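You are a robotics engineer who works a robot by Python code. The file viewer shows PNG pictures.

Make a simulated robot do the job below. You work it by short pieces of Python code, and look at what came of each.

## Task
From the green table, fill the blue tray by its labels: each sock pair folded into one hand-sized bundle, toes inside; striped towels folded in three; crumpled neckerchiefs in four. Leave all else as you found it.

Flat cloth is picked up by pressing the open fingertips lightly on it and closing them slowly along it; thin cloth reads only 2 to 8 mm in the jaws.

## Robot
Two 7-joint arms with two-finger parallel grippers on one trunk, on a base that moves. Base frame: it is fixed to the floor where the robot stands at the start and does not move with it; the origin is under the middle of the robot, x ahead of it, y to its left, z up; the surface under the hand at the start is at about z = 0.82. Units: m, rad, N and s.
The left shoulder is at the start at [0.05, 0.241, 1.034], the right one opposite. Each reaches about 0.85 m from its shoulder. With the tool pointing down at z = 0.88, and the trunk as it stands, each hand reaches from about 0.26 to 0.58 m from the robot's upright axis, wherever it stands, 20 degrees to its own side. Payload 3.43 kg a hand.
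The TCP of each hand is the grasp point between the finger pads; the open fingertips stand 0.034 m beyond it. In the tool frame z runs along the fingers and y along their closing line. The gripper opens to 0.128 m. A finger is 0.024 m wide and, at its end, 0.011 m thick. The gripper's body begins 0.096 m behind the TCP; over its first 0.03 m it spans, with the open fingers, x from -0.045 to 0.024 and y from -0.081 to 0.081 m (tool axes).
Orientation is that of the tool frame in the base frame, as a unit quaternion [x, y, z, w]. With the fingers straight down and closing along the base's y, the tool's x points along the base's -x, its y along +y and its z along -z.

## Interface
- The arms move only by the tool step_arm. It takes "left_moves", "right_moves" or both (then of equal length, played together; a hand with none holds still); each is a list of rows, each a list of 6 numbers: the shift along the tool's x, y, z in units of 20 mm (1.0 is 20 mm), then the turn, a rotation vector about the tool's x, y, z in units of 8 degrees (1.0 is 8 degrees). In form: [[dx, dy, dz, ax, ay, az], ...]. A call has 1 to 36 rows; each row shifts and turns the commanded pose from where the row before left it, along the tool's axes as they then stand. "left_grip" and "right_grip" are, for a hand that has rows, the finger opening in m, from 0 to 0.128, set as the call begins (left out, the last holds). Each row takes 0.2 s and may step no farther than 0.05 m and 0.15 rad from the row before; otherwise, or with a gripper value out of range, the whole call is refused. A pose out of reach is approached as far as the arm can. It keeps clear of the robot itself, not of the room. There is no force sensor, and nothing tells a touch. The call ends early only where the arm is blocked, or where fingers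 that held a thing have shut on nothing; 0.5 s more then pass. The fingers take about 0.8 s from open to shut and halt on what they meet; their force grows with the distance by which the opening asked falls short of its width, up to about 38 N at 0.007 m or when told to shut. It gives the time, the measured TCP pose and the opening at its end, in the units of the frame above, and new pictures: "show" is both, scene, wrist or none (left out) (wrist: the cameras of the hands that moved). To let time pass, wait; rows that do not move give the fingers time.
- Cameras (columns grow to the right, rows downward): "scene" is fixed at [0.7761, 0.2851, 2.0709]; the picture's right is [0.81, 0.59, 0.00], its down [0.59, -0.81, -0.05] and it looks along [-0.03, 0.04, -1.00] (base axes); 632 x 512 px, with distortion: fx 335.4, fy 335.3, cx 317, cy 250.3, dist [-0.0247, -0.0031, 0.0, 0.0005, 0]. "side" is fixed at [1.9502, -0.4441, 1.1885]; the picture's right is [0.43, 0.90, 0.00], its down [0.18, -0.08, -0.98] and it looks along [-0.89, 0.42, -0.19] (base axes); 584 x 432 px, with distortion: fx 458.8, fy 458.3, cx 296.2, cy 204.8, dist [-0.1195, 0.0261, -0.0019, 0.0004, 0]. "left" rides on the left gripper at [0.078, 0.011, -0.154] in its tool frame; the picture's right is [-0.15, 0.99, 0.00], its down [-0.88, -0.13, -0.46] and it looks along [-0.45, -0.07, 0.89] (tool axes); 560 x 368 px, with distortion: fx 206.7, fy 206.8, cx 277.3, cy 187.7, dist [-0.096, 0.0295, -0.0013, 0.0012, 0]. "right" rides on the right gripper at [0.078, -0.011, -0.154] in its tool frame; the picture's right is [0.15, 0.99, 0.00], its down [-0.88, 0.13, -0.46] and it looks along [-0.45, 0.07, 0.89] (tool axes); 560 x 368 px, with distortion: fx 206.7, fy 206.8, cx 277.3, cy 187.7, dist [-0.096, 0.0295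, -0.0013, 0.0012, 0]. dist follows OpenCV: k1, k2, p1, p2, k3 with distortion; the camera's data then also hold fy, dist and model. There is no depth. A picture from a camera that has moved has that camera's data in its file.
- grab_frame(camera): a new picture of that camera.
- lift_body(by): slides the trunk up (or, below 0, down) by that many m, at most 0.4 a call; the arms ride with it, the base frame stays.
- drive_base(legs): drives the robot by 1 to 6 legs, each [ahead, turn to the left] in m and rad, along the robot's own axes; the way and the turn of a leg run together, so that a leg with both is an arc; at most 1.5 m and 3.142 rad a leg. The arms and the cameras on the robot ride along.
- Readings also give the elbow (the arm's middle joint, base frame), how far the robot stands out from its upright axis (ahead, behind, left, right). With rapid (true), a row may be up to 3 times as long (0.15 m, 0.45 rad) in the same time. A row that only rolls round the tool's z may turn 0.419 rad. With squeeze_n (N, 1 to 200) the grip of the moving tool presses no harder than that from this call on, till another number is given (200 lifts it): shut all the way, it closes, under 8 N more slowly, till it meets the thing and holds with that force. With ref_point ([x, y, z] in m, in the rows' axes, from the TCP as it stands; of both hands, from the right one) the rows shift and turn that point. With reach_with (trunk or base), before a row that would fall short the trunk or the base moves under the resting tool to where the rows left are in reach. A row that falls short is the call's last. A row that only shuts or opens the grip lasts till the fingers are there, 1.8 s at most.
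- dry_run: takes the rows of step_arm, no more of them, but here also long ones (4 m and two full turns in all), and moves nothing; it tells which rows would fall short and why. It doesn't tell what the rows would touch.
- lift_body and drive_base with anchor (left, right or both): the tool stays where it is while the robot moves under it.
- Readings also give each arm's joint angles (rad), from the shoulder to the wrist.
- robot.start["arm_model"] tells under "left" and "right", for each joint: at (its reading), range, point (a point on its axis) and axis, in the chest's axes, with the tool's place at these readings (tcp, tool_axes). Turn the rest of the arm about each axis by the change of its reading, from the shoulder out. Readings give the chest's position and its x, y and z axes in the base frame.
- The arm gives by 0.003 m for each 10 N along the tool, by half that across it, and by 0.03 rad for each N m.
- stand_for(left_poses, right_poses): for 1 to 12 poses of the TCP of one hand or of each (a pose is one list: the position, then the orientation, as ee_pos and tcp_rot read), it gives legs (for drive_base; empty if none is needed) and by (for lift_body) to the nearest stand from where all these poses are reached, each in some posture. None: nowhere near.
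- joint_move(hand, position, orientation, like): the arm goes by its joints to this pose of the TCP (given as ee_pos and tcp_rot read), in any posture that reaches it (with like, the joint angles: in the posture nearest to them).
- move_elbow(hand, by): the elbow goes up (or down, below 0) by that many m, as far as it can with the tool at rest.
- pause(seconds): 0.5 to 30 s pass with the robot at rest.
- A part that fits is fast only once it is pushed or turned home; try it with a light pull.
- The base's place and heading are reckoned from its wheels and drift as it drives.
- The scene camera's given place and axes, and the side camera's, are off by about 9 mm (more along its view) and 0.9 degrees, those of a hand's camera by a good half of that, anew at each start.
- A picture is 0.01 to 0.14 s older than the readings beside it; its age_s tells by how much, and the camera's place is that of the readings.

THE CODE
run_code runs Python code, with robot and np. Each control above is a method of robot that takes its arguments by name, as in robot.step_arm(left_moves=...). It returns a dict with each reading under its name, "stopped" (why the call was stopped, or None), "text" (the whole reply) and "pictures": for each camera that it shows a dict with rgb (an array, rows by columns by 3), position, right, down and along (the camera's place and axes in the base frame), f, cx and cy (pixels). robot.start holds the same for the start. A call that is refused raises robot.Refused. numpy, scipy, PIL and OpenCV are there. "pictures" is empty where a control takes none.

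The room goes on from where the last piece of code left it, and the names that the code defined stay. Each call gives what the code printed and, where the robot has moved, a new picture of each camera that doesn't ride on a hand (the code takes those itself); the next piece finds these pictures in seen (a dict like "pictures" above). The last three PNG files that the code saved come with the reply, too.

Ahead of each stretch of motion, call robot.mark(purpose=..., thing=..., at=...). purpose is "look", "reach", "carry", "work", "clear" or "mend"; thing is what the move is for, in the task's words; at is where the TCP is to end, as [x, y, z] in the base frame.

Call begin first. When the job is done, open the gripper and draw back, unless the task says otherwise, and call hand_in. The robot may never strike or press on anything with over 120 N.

Request:
begin()

```text
The code runs in /workdir/runs/start0.
clock: 0.0
left_ee_pos: [0.4123, 0.3734, 1.031]
left_tcp_rot: [-0.001, 1.0, 0.0, 0.0]
left_width: 0.128
left_joint angles: [-0.34, 2.248, 0.606, 1.616, 2.215, -1.688, 0.407]
left_elbow: [0.133, 0.475, 1.22]
right_ee_pos: [0.437, -0.0557, 0.9939]
right_tcp_rot: [0.0, 1.0, 0.0, 0.0]
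right_width: 0.128
right_joint angles: [2.1, 0.333, -1.653, 1.51, -1.079, 1.693, -1.957]
right_elbow: [0.309, -0.324, 1.184]
trunk travel left (down, up): [-0.205, 0.196]
robot x, y, heading: [0.0044, 0.0009, -0.001]
stands out: [0.48, 0.28, 0.55, 0.38]
chest position: [0.0, 0.0, 1.0341]
chest axes: [[1.0, 0.0, 0.0], [0.0, 1.0, 0.0], [0.0, 0.0, 1.0]]
at 0 s; pictures: scene, side
```

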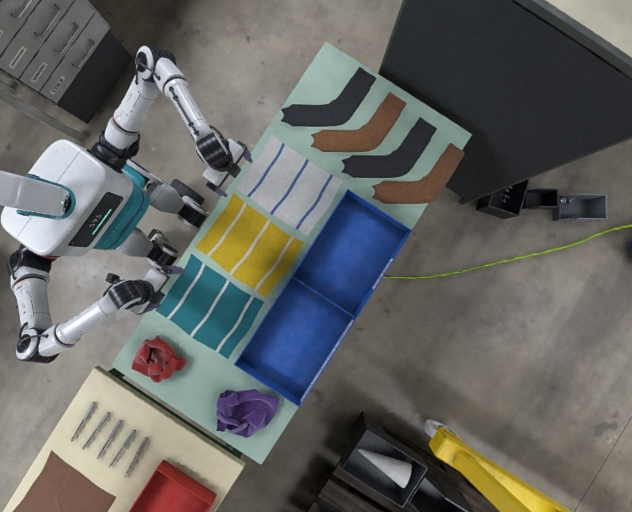

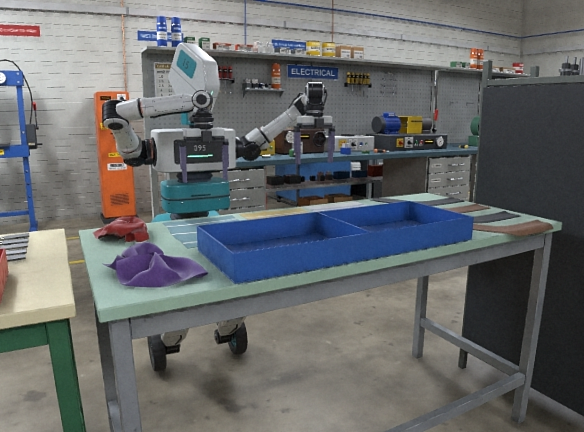

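```python
from PIL import Image
import cv2, json
print(robot.start.keys())
print(robot.start['text'])
print(json.dumps(robot.start['arm_model'],default=str))
P={}
for c in ['scene','side','left','right']:
    r=robot.grab_frame(camera=c)
    P[c]=r['pictures'][c]
    print(c,{k:v for k,v in P[c].items() if k!='rgb'})
def save(img,name,s=1):
    im=Image.fromarray(img)
    if s!=1: im=im.resize((int(im.width*s),int(im.height*s)),Image.LANCZOS)
    im.save(name)
save(P['left']['rgb'],'l.png',2);save(P['right']['rgb'],'r.png',2);save(P['scene']['rgb'][20:480,90:490],'s.png',3)
```

```text
dict_keys(['stopped', 'text', 'clock', 'left_ee_pos', 'left_tcp_rot', 'left_width', 'left_joint angles', 'left_elbow', 'right_ee_pos', 'right_tcp_rot', 'right_width', 'right_joint angles', 'right_elbow', 'trunk travel left (down, up)', 'robot x, y, heading', 'stands out', 'chest position', 'chest axes', 'pictures', 'arm_model'])
clock: 0.0
left_ee_pos: [0.4123, 0.3734, 1.031]
left_tcp_rot: [-0.001, 1.0, 0.0, 0.0]
left_width: 0.128
left_joint angles: [-0.34, 2.248, 0.606, 1.616, 2.215, -1.688, 0.407]
left_elbow: [0.133, 0.475, 1.22]
right_ee_pos: [0.437, -0.0557, 0.9939]
right_tcp_rot: [0.0, 1.0, 0.0, 0.0]
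right_width: 0.128
right_joint angles: [2.1, 0.333, -1.653, 1.51, -1.079, 1.693, -1.957]
right_elbow: [0.309, -0.324, 1.184]
trunk travel left (down, up): [-0.205, 0.196]
robot x, y, heading: [0.0044, 0.0009, -0.001]
stands out: [0.48, 0.28, 0.55, 0.38]
chest position: [0.0, 0.0, 1.0341]
chest axes: [[1.0, 0.0, 0.0], [0.0, 1.0, 0.0], [0.0, 0.0, 1.0]]
{"left": {"at": [-0.34034, 2.24868, 0.60476, 1.616, 2.21517, -1.68704, 0.40701], "range": [[-1.15192, 2.96706], [-0.40143, 2.56563], [-2.56563, 2.56563], [0.03491, 2.51327], [-2.86234, 2.86234], [-2.00713, 2.00713], [-3.00197, 3.00197]], "point": [[0.05, 0.1768, 0.0], [0.05, 0.2412, 0.0], [0.0695, 0.3136, 0.055], [0.1334, 0.4755, 0.1861], [0.226, 0.4531, 0.2092], [0.4122, 0.3733, 0.2329], [0.4122, 0.3733, 0.1779]], "axis": [[0.0, -1.0, 0.0], [0.9426, 0.0, -0.3338], [-0.2093, -0.7789, -0.5912], [0.3221, 0.5159, -0.7938], [-0.9128, 0.3915, -0.116], [-0.3941, -0.9191, -0.0006], [-0.0003, -0.0005, 1.0]], "slides": [false, false, false, false, false, false, false], "tcp": [0.4123, 0.3734, -0.0031], "tool_axes": [[-1.0, -0.002, -0.0003], [-0.002, 1.0, 0.0005], [0.0003, 0.0005, -1.0]]}, "right": {"at": [2.09998, 0.33371, -1.65352, 1.51023, -1.07774, 1.69367, -1.95564], "range": [[-1.15192, 2.96706], [-0.40143, 2.56563], [-2.56563, 2.56563], [0.03491, 2.51327], [-2.86234, 2.86234], [-2.00713, 2.00713], [-3.00197, 3.00197]], "point": [[0.05, -0.1767, 0.0], [0.05, -0.2411, 0.0], [0.1259, -0.2716, 0.0444], [0.3093, -0.3239, 0.1497], [0.3609, -0.2432, 0.1708], [0.4369, -0.0555, 0.1958], [0.4369, -0.0556, 0.1408]], "axis": [[0.0, -1.0, 0.0], [0.5048, 0.0, -0.8633], [0.8156, -0.3276, 0.4769], [-0.4797, 0.078, 0.874], [0.3722, 0.9201, 0.1222], [-0.927, 0.3751, -0.0007], [0.0005, -0.0006, -1.0]], "slides": [false, false, false, false, false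, false, false], "tcp": [0.437, -0.0557, -0.0402], "tool_axes": [[-1.0, -0.0004, -0.0005], [-0.0004, 1.0, -0.0006], [0.0005, -0.0006, -1.0]]}}
scene {'position': array([0.7761, 0.2851, 2.0709]), 'right': array([0.8059, 0.592 , 0.    ]), 'down': array([ 0.5914, -0.8051, -0.0453]), 'along': array([-0.0268,  0.0365, -0.999 ]), 'f': 335.4, 'cx': 317.0, 'cy': 250.3, 'fy': 335.3, 'dist': array([-0.0247, -0.0031,  0.    ,  0.0005,  0.    ]), 'model': 'radial', 'age_s': 0.053}
side {'position': array([ 1.9502, -0.4441,  1.1885]), 'right': array([0.4283, 0.9036, 0.    ]), 'down': array([ 0.1757, -0.0833, -0.9809]), 'along': array([-0.8864,  0.4201, -0.1944]), 'f': 458.8, 'cx': 296.2, 'cy': 204.8, 'fy': 458.3, 'dist': array([-0.1195,  0.0261, -0.0019,  0.0004,  0.    ]), 'model': 'radial', 'age_s': 0.048}
left {'position': array([0.3344, 0.385 , 1.1852]), 'right': array([0.1445, 0.9895, 0.0021]), 'down': array([ 0.8809, -0.1296,  0.4553]), 'along': array([ 0.4508, -0.0639, -0.8903]), 'f': 206.7, 'cx': 277.3, 'cy': 187.7, 'fy': 206.8, 'dist': array([-0.096 ,  0.0295, -0.0013,  0.0012,  0.    ]), 'model': 'radial', 'age_s': 0.02}
right {'position': array([ 0.3591, -0.0667,  1.1475]), 'right': array([-0.1469,  0.9892,  0.0012]), 'down': array([0.8805, 0.1301, 0.456 ]), 'along': array([ 0.4508,  0.068 , -0.89  ]), 'f': 206.7, 'cx': 277.3, 'cy': 187.7, 'fy': 206.8, 'dist': array([-0.096 ,  0.0295, -0.0013,  0.0012,  0.    ]), 'model': 'radial', 'age_s': 0.037}
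at 0 s; pictures: l.png, r.png, s.png
```

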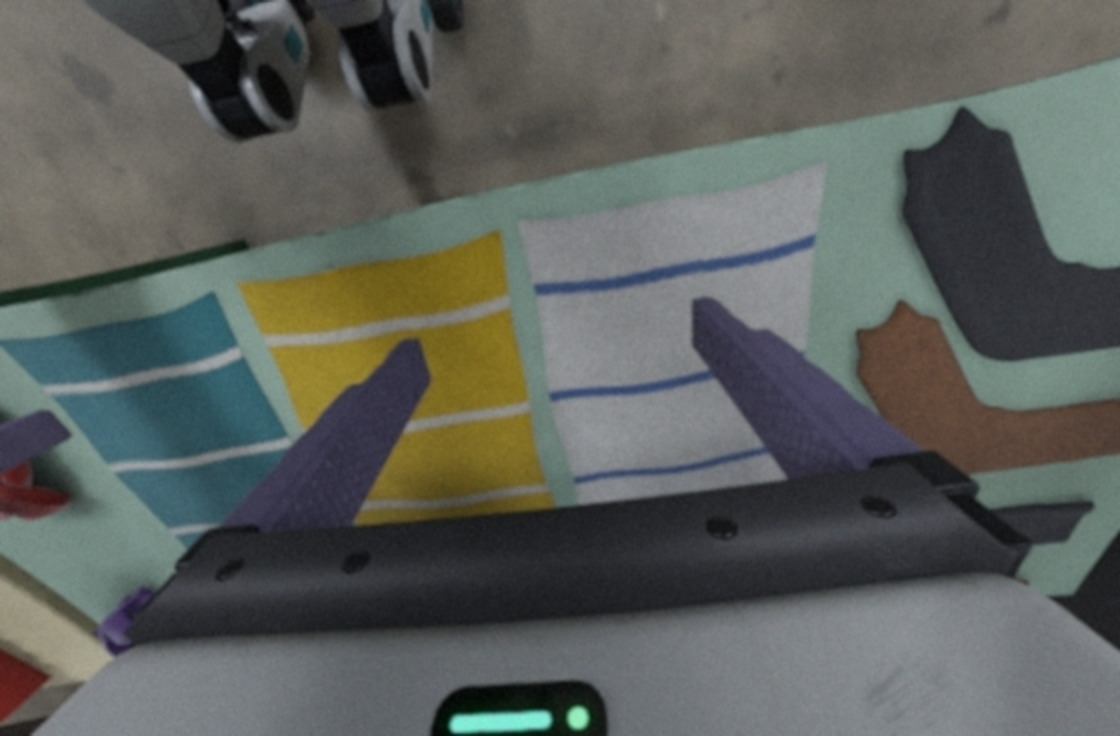

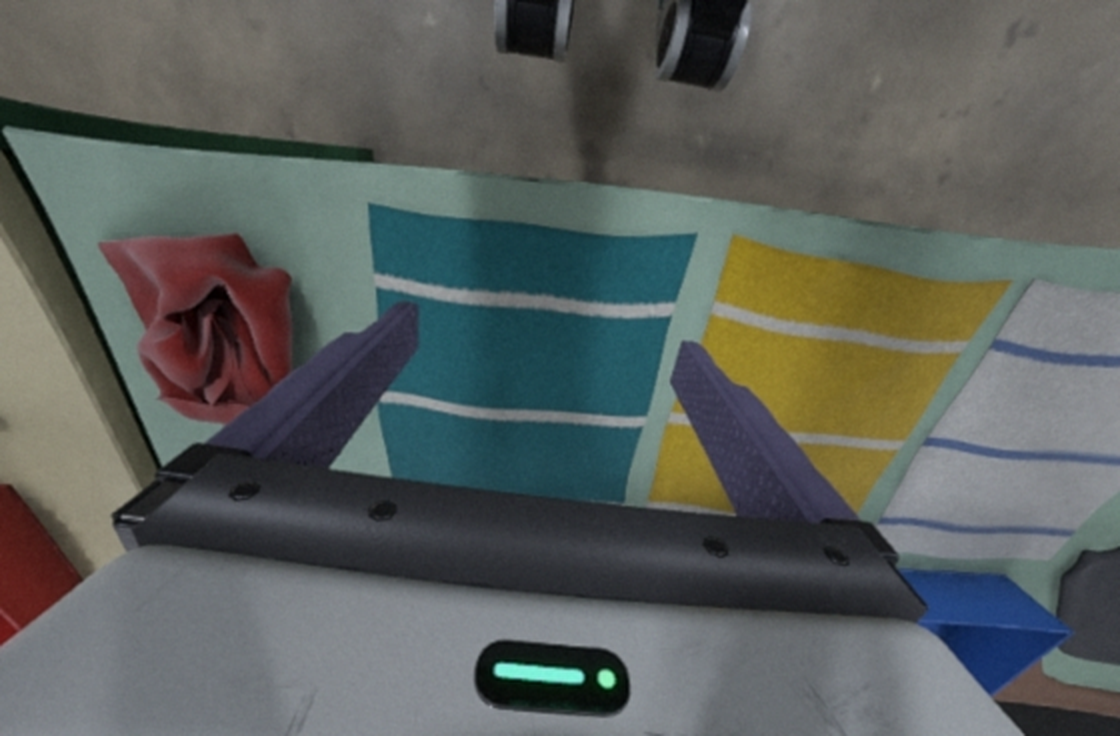

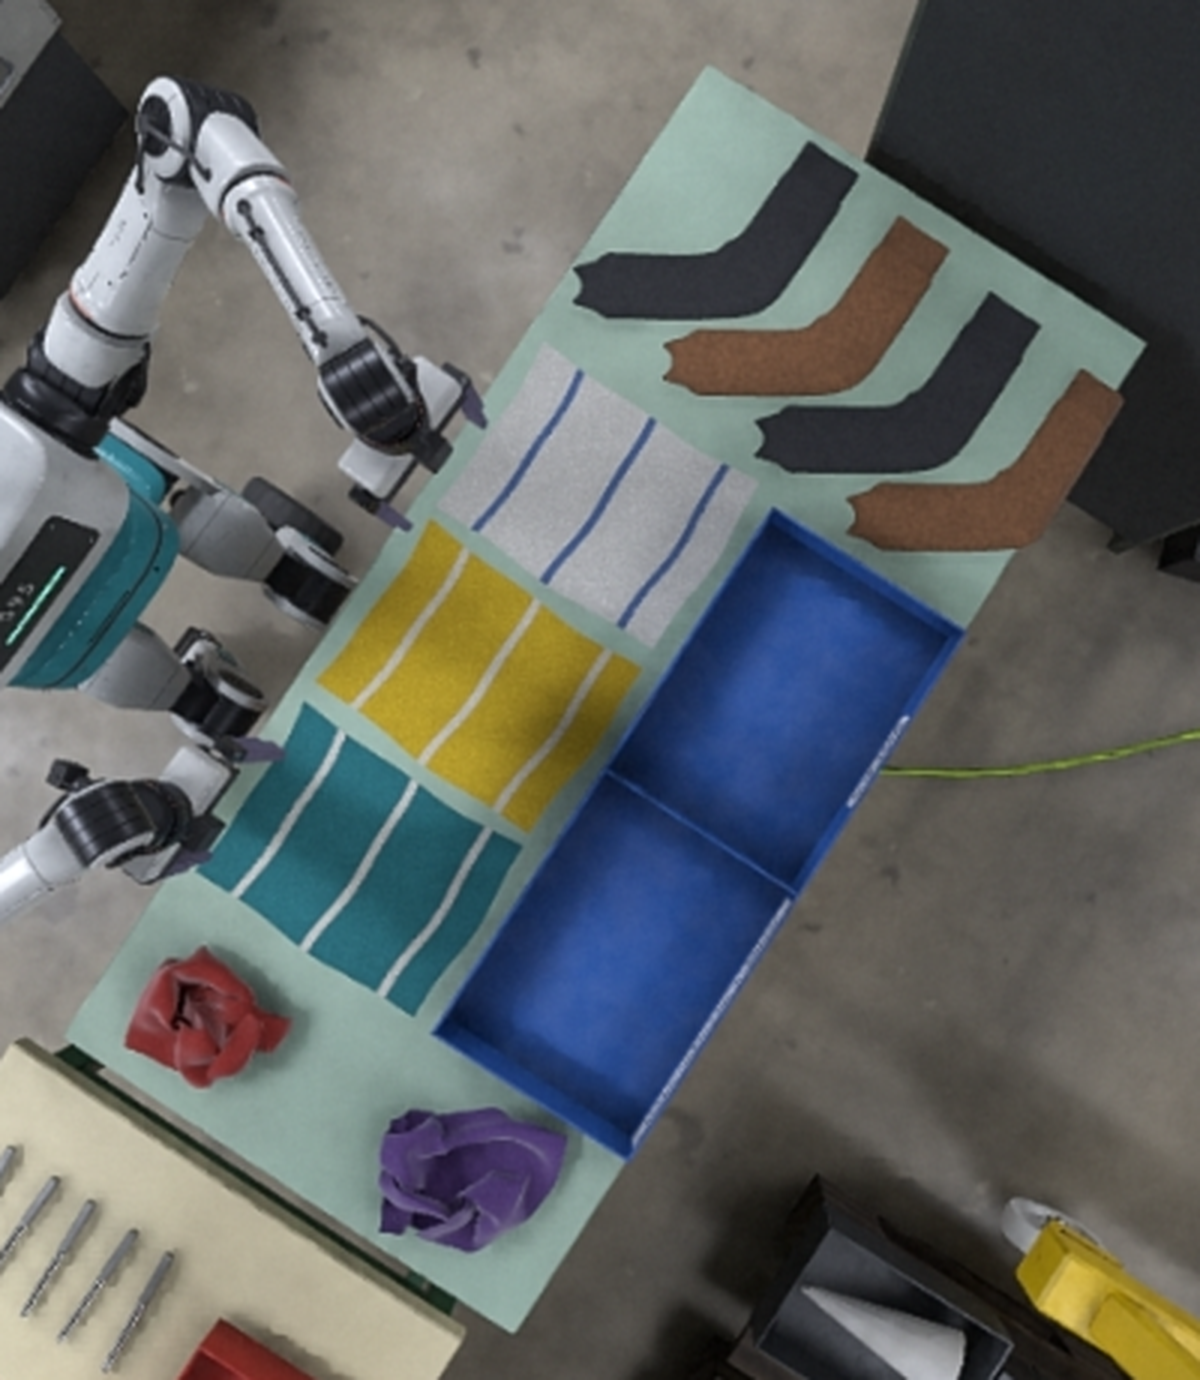

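```python
from scipy.spatial.transform import Rotation as R
def Kd(p):
    return np.array([[p['f'],0,p['cx']],[0,p.get('fy',p['f']),p['cy']],[0,0,1.]]), np.array(p['dist'],float)
def Rm(p): return np.array([p['right'],p['down'],p['along']],float)
def proj(p,X):
    X=np.atleast_2d(np.array(X,float)); c=(X-p['position'])@Rm(p).T
    K,d=Kd(p); z=np.where(c[:,2]>1e-3,c[:,2],1e-3)
    x=c[:,0]/z;y=c[:,1]/z;r2=x*x+y*y
    k=1+d[0]*r2+d[1]*r2**2+d[4]*r2**3
    xd=x*k+2*d[2]*x*y+d[3]*(r2+2*x*x); yd=y*k+d[2]*(r2+2*y*y)+2*d[3]*x*y
    uv=np.stack([K[0,0]*xd+K[0,2],K[1,1]*yd+K[1,2]],1)
    uv[(c[:,2]<=1e-3)|(r2>4.5)]=-1000
    return uv
def ray(p,uv):
    K,d=Kd(p); uv=np.array(uv,float).reshape(-1,1,2)
    n=cv2.undistortPointsIter(uv,K,d,None,None,(cv2.TERM_CRITERIA_COUNT|cv2.TERM_CRITERIA_EPS,50,1e-9)).reshape(-1,2)
    v=np.c_[n,np.ones(len(n))]@Rm(p)
    return v/np.linalg.norm(v,axis=1,keepdims=True)
def back(p,uv,z=0.82):
    v=ray(p,uv); t=(z-p['position'][2])/v[:,2]
    return p['position']+v*t[:,None]
def tri(obs):
    A=np.zeros((3,3));b=np.zeros(3)
    for p,uv in obs:
        v=ray(p,[uv])[0];M=np.eye(3)-np.outer(v,v);A+=M;b+=M@p['position']
    X=np.linalg.solve(A,b)
    return X,[np.round(proj(p,X)[0]-uv,1) for p,uv in obs]
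def ortho(p,xr=(0.3,1.2),yr=(-0.6,1.1),z=0.82,res=0.001,grid=0.1,name=None,pts=None):
    # picture: up = +x, left = +y
    xs=np.arange(xr[1],xr[0],-res);ys=np.arange(yr[1],yr[0],-res)
    Y,X=np.meshgrid(ys,xs)
    uv=proj(p,np.c_[X.ravel(),Y.ravel(),np.full(X.size,z)]).reshape(X.shape+(2,)).astype(np.float32)
    im=cv2.remap(p['rgb'],uv[...,0],uv[...,1],cv2.INTER_CUBIC)
    raw=im.copy()
    if grid:
        ov=im.copy()
        for gx in np.arange(np.ceil(xr[0]/grid-1e-6)*grid,xr[1],grid):
            r=int(round((xr[1]-gx)/res));cv2.line(ov,(0,r),(im.shape[1],r),(255,255,255),1)
        for gy in np.arange(np.ceil(yr[0]/grid-1e-6)*grid,yr[1],grid):
            c=int(round((yr[1]-gy)/res));cv2.line(ov,(c,0),(c,im.shape[0]),(255,255,255),1)
        im=cv2.addWeighted(im,0.75,ov,0.25,0)
        for gx in np.arange(np.ceil(xr[0]/grid-1e-6)*grid,xr[1],grid):
            r=int(round((xr[1]-gx)/res));cv2.putText(im,'%.2f'%gx,(2,r-2),0,0.45,(255,0,0),1)
        for gy in np.arange(np.ceil(yr[0]/grid-1e-6)*grid,yr[1],grid):
            c=int(round((yr[1]-gy)/res));cv2.putText(im,'%.2f'%gy,(c+2,12),0,0.45,(255,0,0),1)
    if pts is not None:
        for q in pts:
            cv2.circle(im,(int(round((yr[1]-q[1])/res)),int(round((xr[1]-q[0])/res))),3,(255,0,255),-1)
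    if name: Image.fromarray(im).save(name)
    return raw
P0=P
ortho(P['scene'],name='o.png');
ortho(P['left'],name='ol.png',xr=(0.3,0.9),yr=(-0.4,1.0));
ortho(P['right'],name='or.png',xr=(0.3,0.9),yr=(-0.6,0.7));
```

```text
at 0 s; pictures: o.png, ol.png, or.png
```

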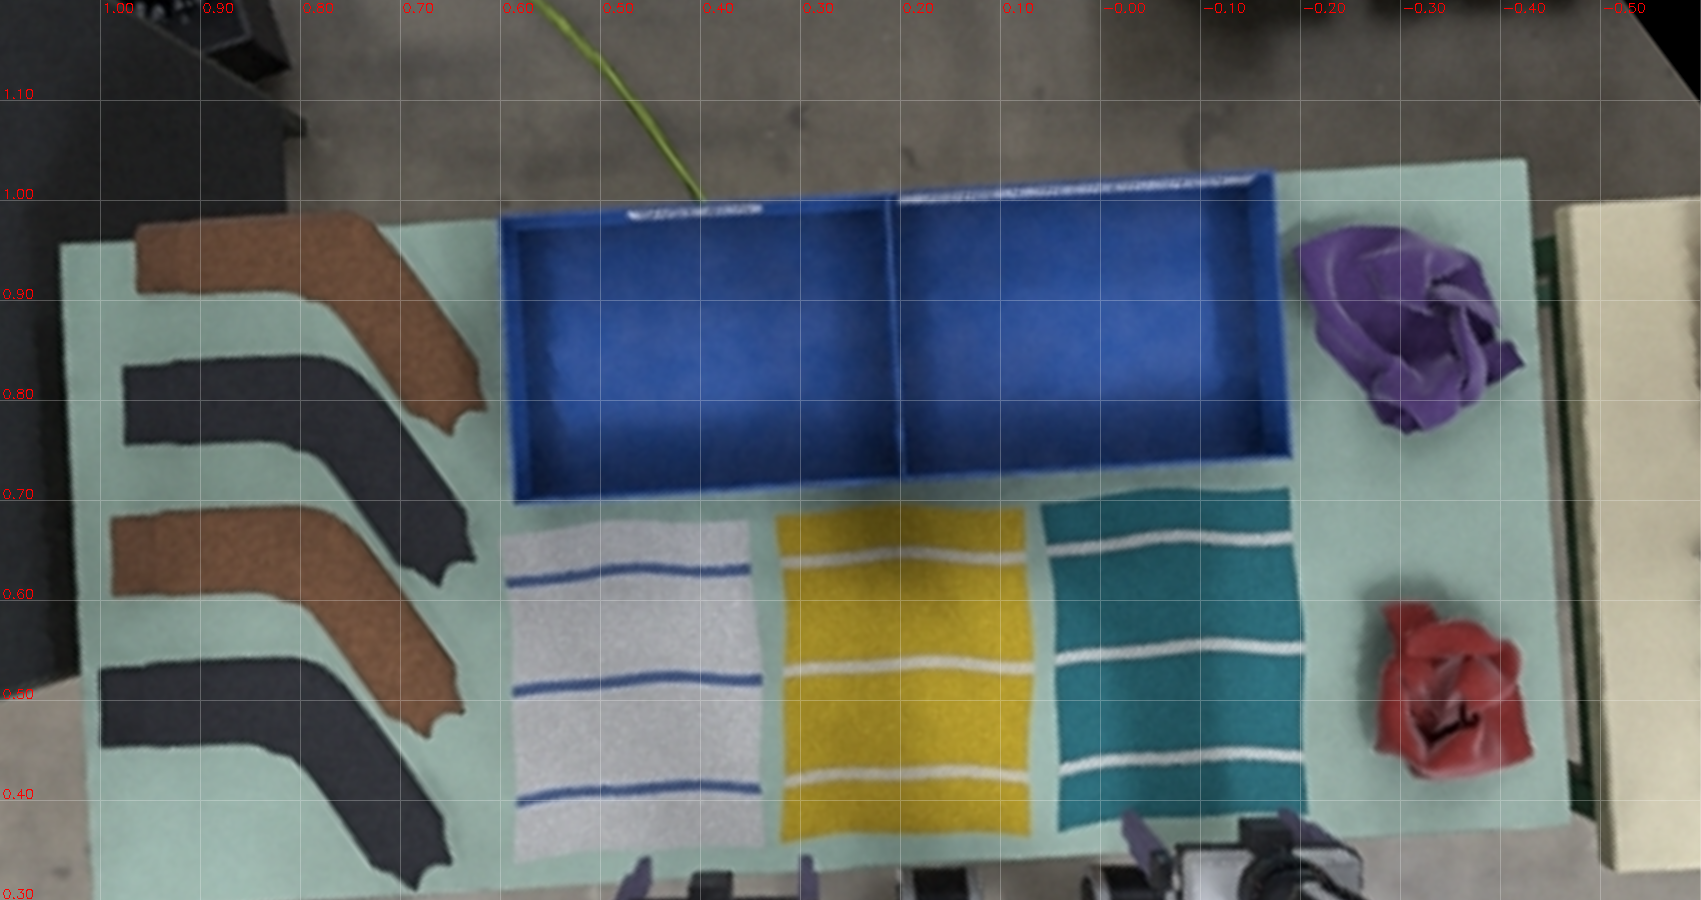

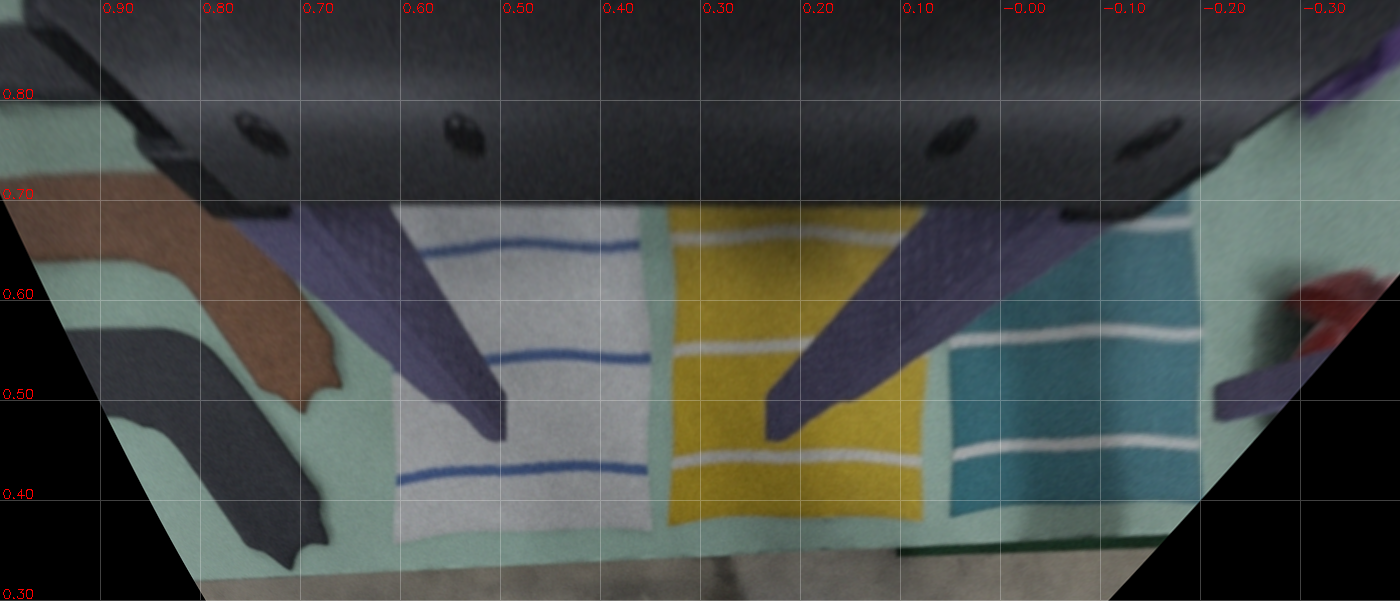

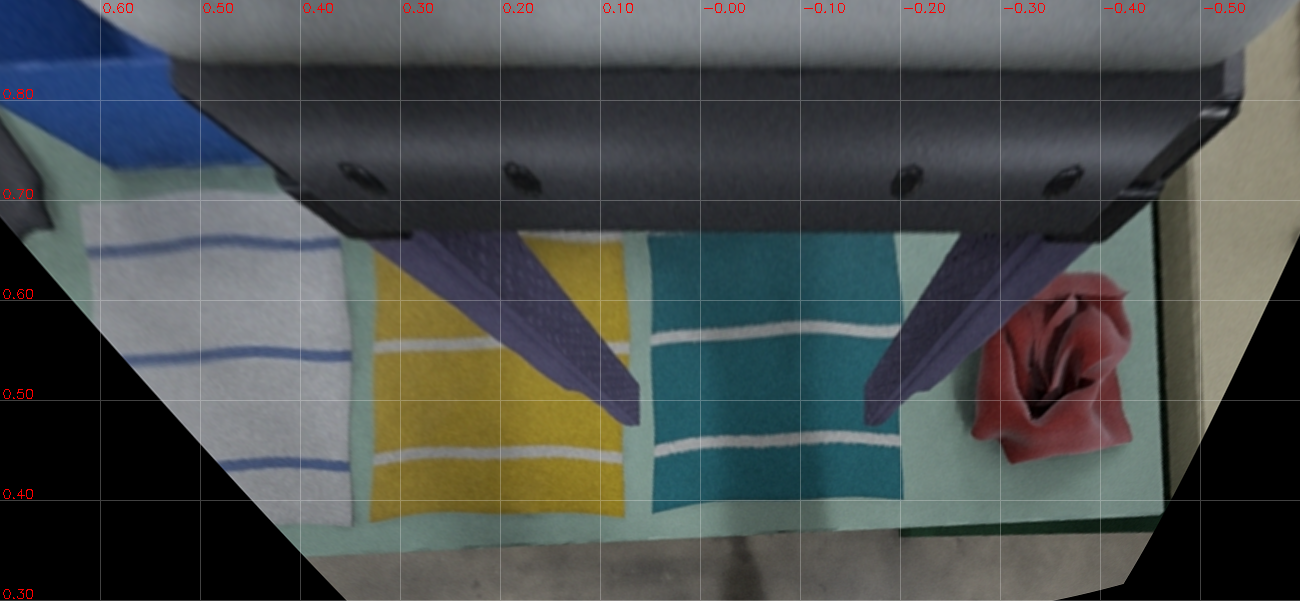

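```python
S=robot.start
for h in ['left','right']:
    Rt=R.from_quat(S[h+'_tcp_rot']).as_matrix();t=np.array(S[h+'_ee_pos'])
    pts=np.array([[sx*0.012,sy*yy,0.034] for sy in(-1,1) for yy in (0.064,0.075) for sx in (1,-1)])
    uv=proj(P[h],pts@Rt.T+t);print(h,np.round(uv,1).tolist())
    print((P[h]['position']-t)@Rt, Rm(P[h])@Rt)
def avg(cam,n=6):
    ps=[robot.grab_frame(camera=cam)['pictures'][cam] for i in range(n)]
    p=dict(ps[0]);p['rgb']=np.mean([q['rgb'] for q in ps],0).round().astype(np.uint8);return p
P={c:avg(c) for c in ['scene','side','left','right']};P0=P
def crop(p,u0,v0,u1,v1,s,name=None,marks=None,step=10):
    im=cv2.resize(p['rgb'][v0:v1,u0:u1],None,fx=s,fy=s,interpolation=cv2.INTER_CUBIC)
    if step:
      for u in range((u0//step+1)*step,u1,step):
        c=int((u-u0+.5)*s);cv2.line(im,(c,0),(c,6),(255,0,0),1);cv2.putText(im,str(u),(c-12,18),0,0.4,(255,0,0),1)
      for v in range((v0//step+1)*step,v1,step):
        c=int((v-v0+.5)*s);cv2.line(im,(0,c),(6,c),(255,0,0),1);cv2.putText(im,str(v),(8,c+4),0,0.4,(255,0,0),1)
    if marks is not None:
        for m in marks: cv2.circle(im,(int((m[0]-u0+.5)*s),int((m[1]-v0+.5)*s)),2,(255,255,0),-1)
    if name: Image.fromarray(im).save(name)
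    return im
ims=[]
for h in ['left','right']:
    Rt=R.from_quat(S[h+'_tcp_rot']).as_matrix();t=np.array(S[h+'_ee_pos'])
    ims.append(crop(P[h],170,130,390,220,7,marks=proj(P[h],pts@Rt.T+t)))
Image.fromarray(np.vstack(ims)).save('a.png')
crop(P['side'],60,160,584,400,3,'b.png',step=20);
crop(P['scene'],0,100,260,380,4,'c.png',step=20);
```

```text
left [[210.9, 169.7], [217.5, 191.0], [200.4, 171.3], [207.5, 192.3], [341.6, 151.2], [341.8, 174.2], [353.1, 149.7], [352.8, 172.8]]
[ 0.07787664  0.01175578 -0.1542    ] [[-0.14647871  0.98920902 -0.0021    ]
 [-0.88063904 -0.13136154 -0.4553    ]
 [-0.4506713  -0.06480147  0.8903    ]]
right [[211.5, 151.3], [211.3, 174.3], [200.0, 149.8], [200.4, 172.9], [342.6, 169.6], [336.0, 190.9], [353.1, 171.2], [346.1, 192.3]]
[ 0.0779 -0.011  -0.1536] [[ 0.1469  0.9892 -0.0012]
 [-0.8805  0.1301 -0.456 ]
 [-0.4508  0.068   0.89  ]]
at 0 s; pictures: a.png, b.png, c.png
```

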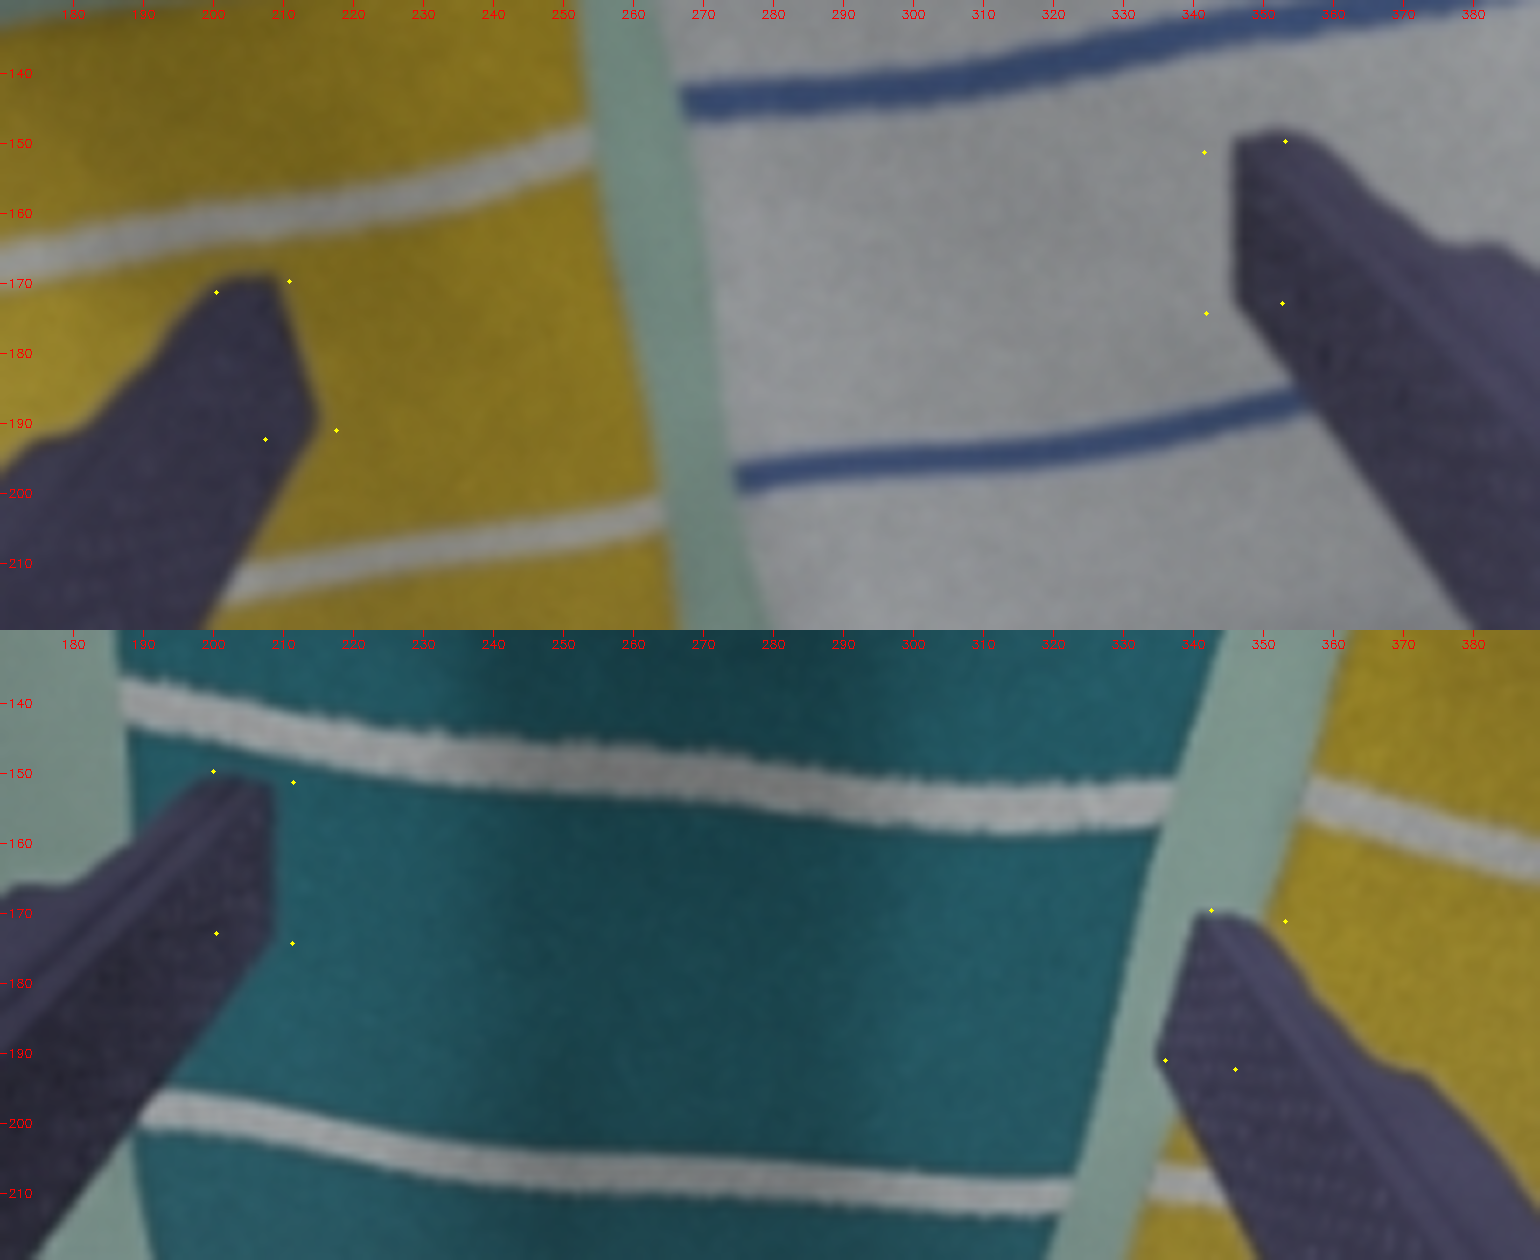

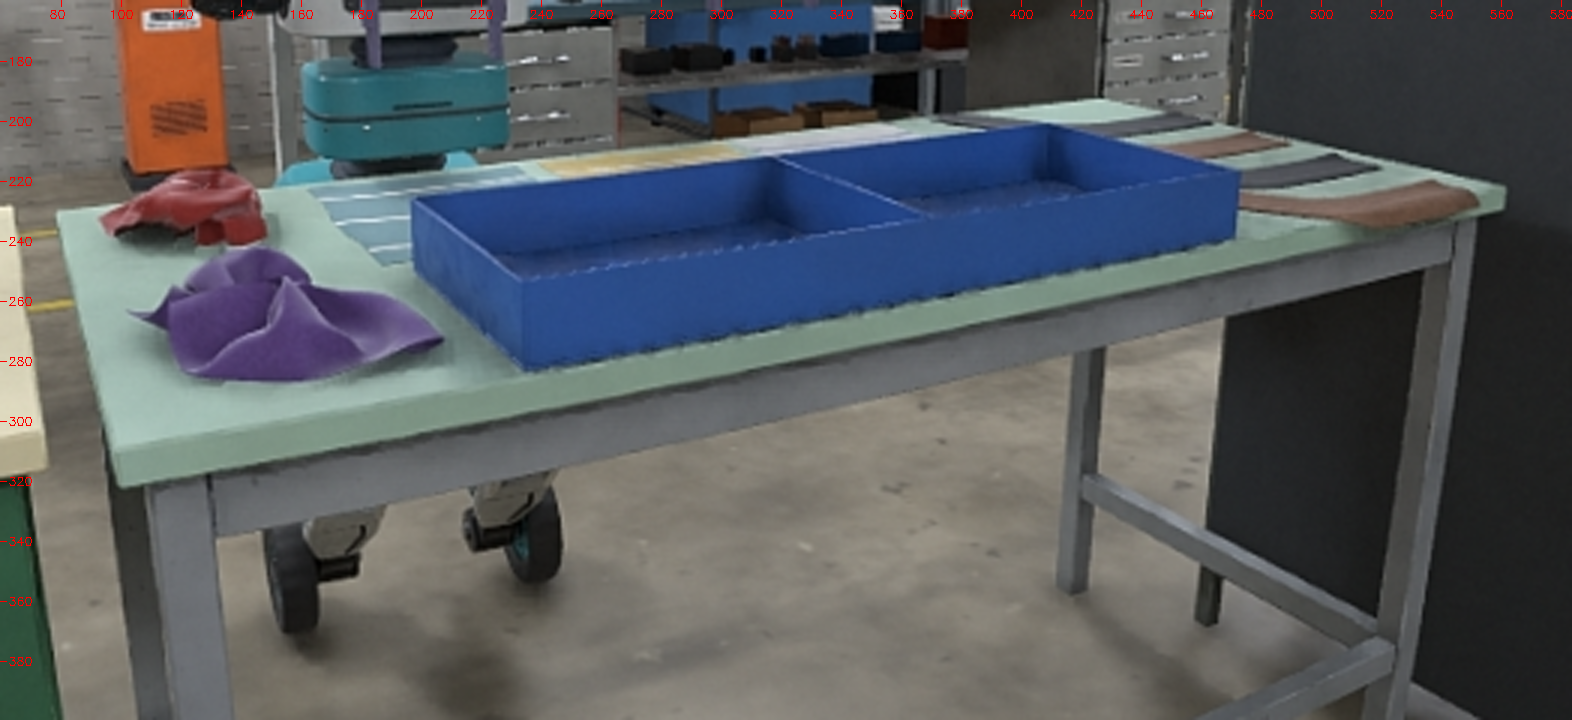

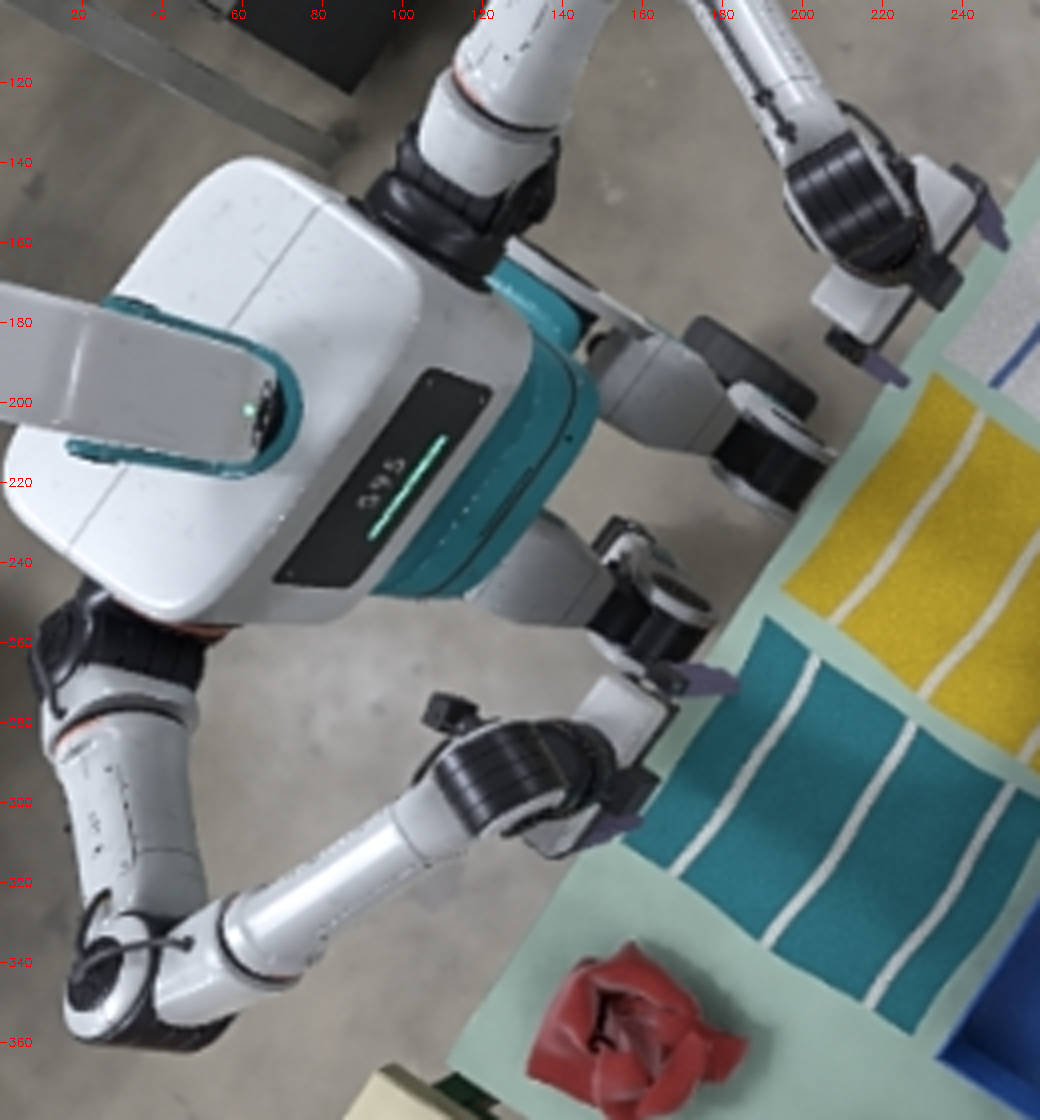

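```python
XR=(0.25,1.15);YR=(-0.6,1.1)
def o2w(c,r,xr=XR,yr=YR,res=0.001): return np.array([xr[1]-r*res,yr[1]-c*res])
def w2o(x,y,xr=XR,yr=YR,res=0.001): return int(round((yr[1]-y)/res)),int(round((xr[1]-x)/res))
O={c:ortho(P[c],XR,YR,grid=0) for c in ['scene','left','right']}
# features seen in first scene ortho (xr top 1.2, yr left 1.1)
f0=[(515,860),(517,801),(760,790),(762,846),(762,680),(750,570),(783,841),(783,779),(1030,775),(1030,835),(783,671),(783,562),(1033,667),(1058,829),(1060,769),(1303,757),(1057,658),(1304,648),(1048,550),(1292,537),(1570,824),(416,888),(452,863),(430,737),(464,712),(507,582),(502,536),(748,521),(262,745),(272,596)]
F=[np.array([1.2-r*0.001,1.1-c*0.001]) for c,r in f0]
def match(A,B,xy,off=(0,0),h=22,s=22,xr=XR,yr=YR):
    c,r=w2o(*xy,xr,yr);c2,r2=w2o(xy[0]+off[0],xy[1]+off[1],xr,yr)
    if min(c,r,c2-s,r2-s)<h: return None,0
    a=cv2.GaussianBlur(A,(0,0),1.5)[r-h:r+h+1,c-h:c+h+1];b=cv2.GaussianBlur(B,(0,0),2)[r2-h-s:r2+h+s+1,c2-h-s:c2+h+s+1]
    m=cv2.matchTemplate(b,a,cv2.TM_CCOEFF_NORMED);_,v,_,(i,j)=cv2.minMaxLoc(m)
    if i in(0,2*s) or j in (0,2*s): return None,0
    di=0.5*(m[j,i-1]-m[j,i+1])/(m[j,i-1]-2*m[j,i]+m[j,i+1]);dj=0.5*(m[j-1,i]-m[j+1,i])/(m[j-1,i]-2*m[j,i]+m[j+1,i])
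    return o2w(c2+i-s+di,r2+j-s+dj,xr,yr),v
obs=[]
for k,f in enumerate(F):
    obs.append(('scene',k,proj(P['scene'],[[*f,0.82]])[0]))
    s='%d %s'%(k,np.round(f,3))
    for c in ['left','right']:
        q,v=match(O['scene'],O[c],f,(0.02,0.012))
        if q is not None:
            s+='  %s %s %.2f'%(c,np.round((q-f)*1000,1),v)
            if v>0.9: obs.append((c,k,proj(P[c],[[*q,0.82]])[0]))
    print(s)
mk=[]
for h in ['left','right']:
    Rt=R.from_quat(S[h+'_tcp_rot']).as_matrix();t=np.array(S[h+'_ee_pos'])
    mk.append(np.array([[0,sy*0.0695,0.034] for sy in(-1,1)])@Rt.T+t)
mk=np.vstack(mk)
crop(P['scene'],140,130,270,320,7,'a.png',marks=proj(P['scene'],mk));
crop(P['side'],160,120,360,200,7,'b.png',marks=proj(P['side'],mk));
```

```text
0 [0.34  0.585]  left [21.4 20.5] 0.97
1 [0.399 0.583]  left [21.3 20.9] 0.97
2 [0.41 0.34]  left [19.1 12.6] 0.98  right [22.5 10.5] 0.92
3 [0.354 0.338]  left [17.9 11.3] 0.98  right [22.1  9.8] 0.88
4 [0.52  0.338]  left [21.4 11.2] 0.98  right [24.4 10.1] 0.94
5 [0.63 0.35]  left [24.1 11.2] 0.95
6 [0.359 0.317]  left [16.6 12.6] 0.92  right [19.8 11.6] 0.89
7 [0.421 0.317]  left [18.5 11.9] 0.99  right [22.1  9.6] 0.97
8 [0.425 0.07 ]  left [15.4  7.1] 0.99  right [19.   5.1] 0.99
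9 [0.365 0.07 ]  left [14.1  7.7] 0.98  right [17.9  5.4] 0.98
10 [0.529 0.317]  left [20.7 10.9] 0.99  right [23.6  9.3] 0.96
11 [0.638 0.317]  left [23.4 10.4] 0.98
12 [0.533 0.067]  right [22.   1.6] 0.76
13 [0.371 0.042]  left [13.5  8.9] 0.99  right [17.8  5.8] 0.99
14 [0.431 0.04 ]  left [14.7  8. ] 0.99  right [18.8  5.2] 0.99
15 [ 0.443 -0.203]  left [12.2  4.4] 0.97  right [16.   3.1] 0.99
16 [0.542 0.043]  left [16.8  2.3] 0.52  right [19.9  3.8] 0.99
17 [ 0.552 -0.204]  left [13.8  2.2] 0.97
18 [0.65  0.052]
19 [ 0.663 -0.192]  left [15.1  0.9] 0.97
20 [ 0.376 -0.47 ]  right [9.2 6. ] 0.45
21 [0.312 0.684]  left [20.3 24.4] 0.96
22 [0.337 0.648]  left [20.3 21.1] 0.99
23 [0.463 0.67 ]  left [23.8 22.3] 0.98
24 [0.488 0.636]  left [24.9 20.2] 0.99
25 [0.618 0.593]  right [29.8 17.2] 0.90
26 [0.664 0.598]  left [29.6  4.9] 0.86  right [31.8 18.9] 0.95
27 [0.679 0.352]  left [13.5  8.5] 0.89  right [ 4.7 20.3] 0.82
28 [0.455 0.838]  left [22.7 19.4] 0.98
29 [0.604 0.828]  left [31.1 28.8] 0.99
at 0 s; pictures: a.png, b.png
```

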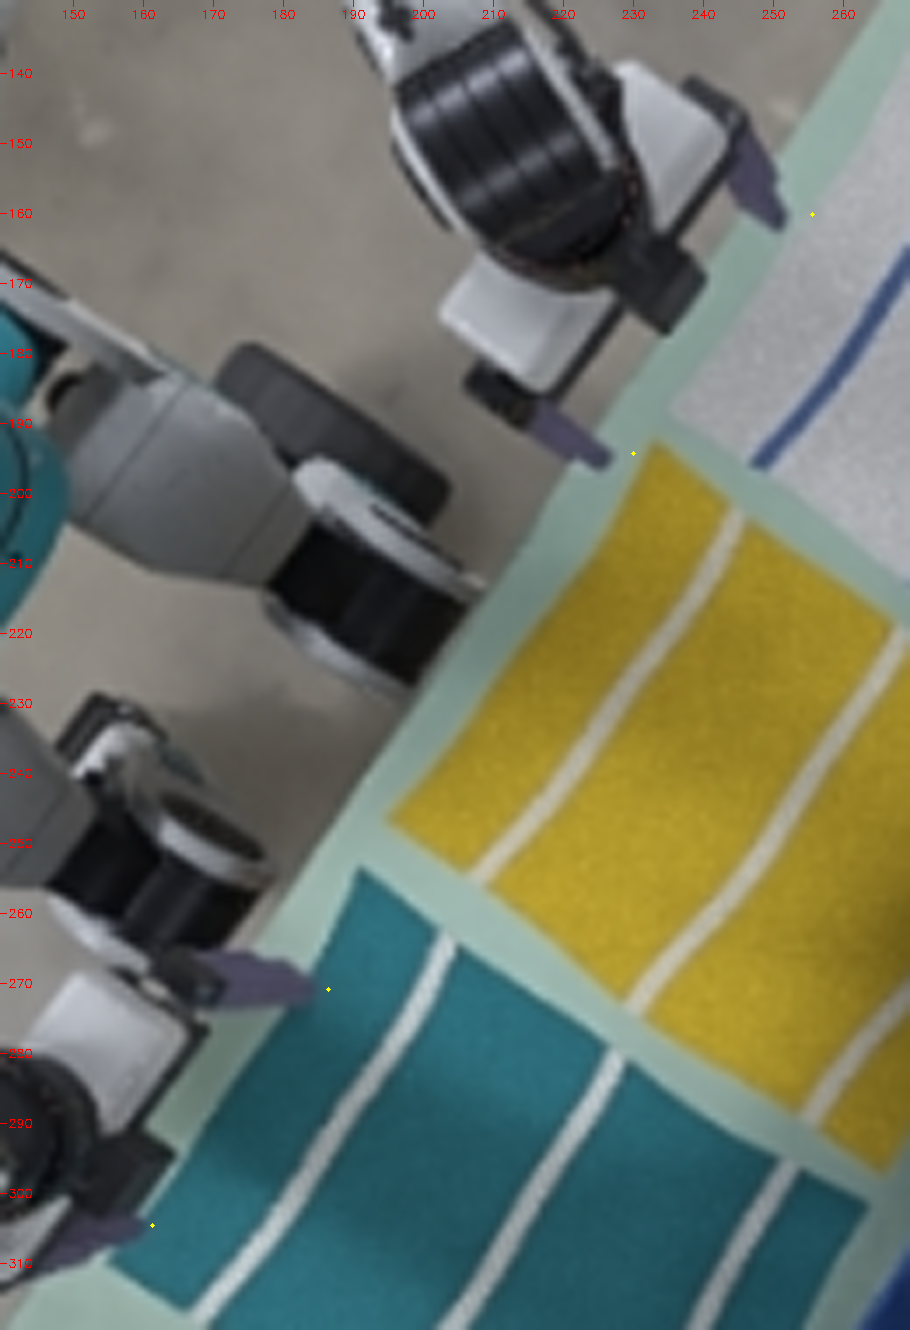

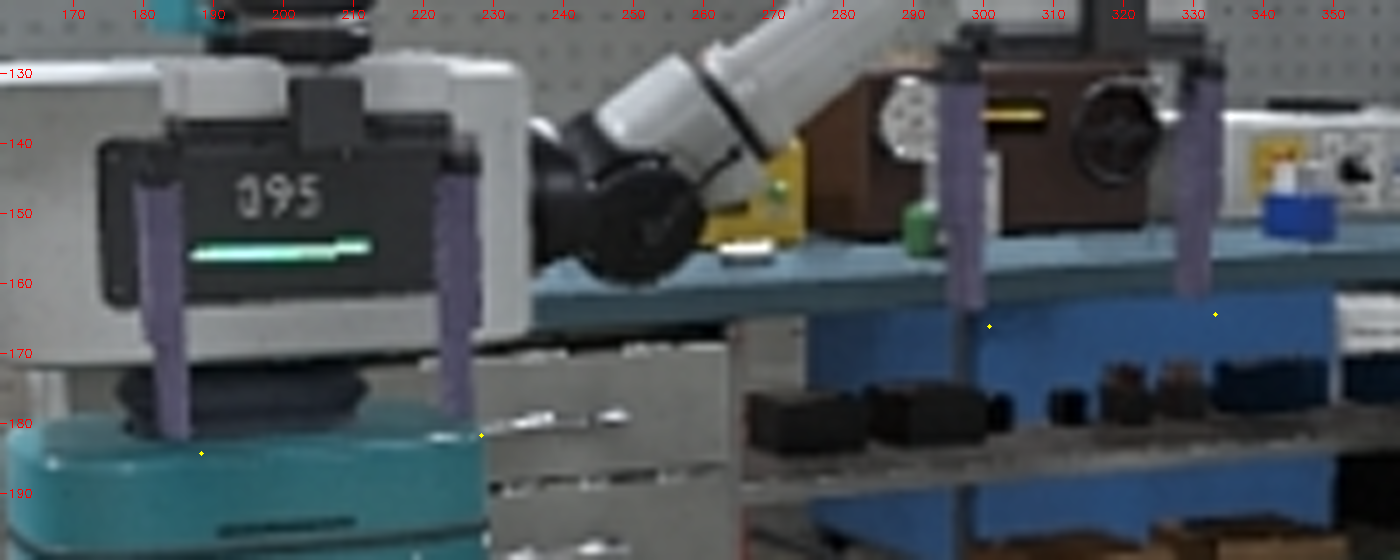

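```python
from scipy.optimize import least_squares
obs=[o for o in obs if not (o[1] in (28,) and o[0]!='scene')]
def opx(c,r): return proj(P0['scene'],[[1.2-r*0.001,1.1-c*0.001,0.82]])[0]
def corr(p,d):
    q=dict(p);M=Rm(p);q['position']=p['position']+np.array(d[:3])@M
    M2=R.from_rotvec(d[3:6]).as_matrix()@M
    q['right'],q['down'],q['along']=M2;return q
cams=['scene','side','left','right']
known=[('scene',mk[1],(250.7,160.5)),('scene',mk[0],(225,195)),('scene',mk[3],(182.8,271)),('scene',mk[2],(158,305)),
('side',mk[2],(184.4,182)),('side',mk[3],(225,179.5)),('side',mk[0],(297.5,163.5)),('side',mk[1],(330,161.8))]
for h,uvs in [('left',[(209,168.5),(215,189),(346,149),(346,172.5)]),('right',[(208.3,151.5),(208.3,173),(340.5,170),(334.5,190.5)])]:
    Rt=R.from_quat(S[h+'_tcp_rot']).as_matrix();t=np.array(S[h+'_ee_pos'])
    for q,uv in zip([[.012,-.064,.034],[-.012,-.064,.034],[.012,.064,.034],[-.012,.064,.034]],uvs): known.append((h,Rt@q+t,uv))
F2=list(F);obs2=list(obs)
n=len(F2)
for sc,sd in [(opx(1525,158),(99,311)),(opx(1570,824),(79,230.3)),((326,42),(426,192.3)),(opx(59,243),(561.5,221.7))]:
    F2.append(back(P0['scene'],[sc])[0][:2]);obs2+=[('scene',len(F2)-1,np.array(sc)),('side',len(F2)-1,np.array(sd))]
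nT=len(F2)
for sc,sd in [(opx(1274,171),(234,253)),(opx(1292,457),(197.3,226)),(opx(514,503),(406,201)),(opx(499,215),(472.5,217))]:
    F2.append(back(P0['scene'],[sc],0.88)[0][:2]);obs2+=[('scene',len(F2)-1,np.array(sc)),('side',len(F2)-1,np.array(sd))]
def res(x):
    C={c:corr(P0[c],x[6*i:6*i+6]) for i,c in enumerate(cams)}
    zt,zr=x[24:26];pts=x[26:].reshape(-1,2);r=[]
    for c,k,uv in obs2:
        z=zt+0.002 if k<n else (zt if k<nT else zr)
        r+=list((proj(C[c],[[*pts[k],z]])[0]-uv)/(0.3 if c=='scene' else 0.6))
    for c,X,uv in known: r+=list((proj(C[c],[X])[0]-uv)/0.8)
    r+=list((proj(C['side'],[[*pts[nT],zt]])[0]-(234,283.3))/0.8)
    r+=list((proj(C['side'],[[*pts[nT+3],zt]])[0]-(471.5,238.7))/0.8)
    for i,c in enumerate(cams):
        s=1 if i<2 else 0.6
        r+=list(x[6*i:6*i+3]/(np.array([0.005,0.005,0.009])*s))+list(x[6*i+3:6*i+6]/(0.009*s))
    r.append((zt-0.82)/0.005)
    return np.array(r)
x0=np.r_[np.zeros(24),0.82,0.88,np.array(F2).ravel()]
sol=least_squares(res,x0,loss='soft_l1',x_scale=0.01)
x=sol.x;print(np.round(x[:24].reshape(4,6),4),x[24:26],np.sqrt(np.mean(sol.fun**2)))
cov=np.linalg.inv(sol.jac.T@sol.jac);print('sd z',np.sqrt(cov[24,24]))
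print(np.round(x[26:].reshape(-1,2)[n:],3))
print(np.round(sol.fun[2*len(obs):],1))
CAL={c:x[6*i:6*i+6].copy() for i,c in enumerate(cams)}
ZT=x[24]
def cam(c,n=3): return corr(avg(c,n),CAL[c])
P={c:corr(P0[c],CAL[c]) for c in cams}
ortho(P['scene'],z=ZT,name='o.png');
```

```text
[[ 0.0012 -0.0067 -0.0173  0.0118 -0.0169 -0.0098]
 [-0.0015 -0.0003  0.004   0.0055 -0.008  -0.0008]
 [ 0.0001  0.0011  0.0075 -0.0011  0.0065  0.0034]
 [ 0.003   0.0015  0.0012 -0.007   0.0017  0.0019]] [0.81760162 0.88768191] 0.6340056993683765
sd z 0.0011932339969181478
[[ 1.063 -0.437]
 [ 0.387 -0.467]
 [ 0.318  1.021]
 [ 0.992  1.059]
 [ 1.037 -0.154]
 [ 0.761 -0.166]
 [ 0.725  0.58 ]
 [ 1.003  0.593]]
[ 0.   0.5  0.2 -1.3 -0.1  0.1  0.2  0.5  0.1 -0.  -0.2  0.5  0.  -0.
 -0.   0.1  0.  -0.5 -0.9  0.9  0.3 -0.2 -0.6 -0.2 -0.5  0.2  4.7 -0.6
  0.2  0.   0.2 -1.1 -1.8 -1.  -1.  -1.5 -1.2 -1.3 -0.8 -1.6  0.3 -0.2
 -0.3 -0.4  0.1  0.1 -0.1  0.1  1.  -0.7  2.1  1.2 -0.6 -0.1 -0.5  0.6
  0.2 -0.8  0.1  1.4 -0.2 -0.5 -0.8  0.7  0.6  0.9 -1.   0.6  0.2 -1.3
 -1.9  1.3 -1.9 -1.1 -0.3 -0.1  0.4  0.6 -0.9 -0.1  0.   0.4  1.4 -0.2
  1.2  0.6  1.   0.5  0.2 -1.3  0.3  0.4 -0.5]
at 0 s; pictures: o.png
```

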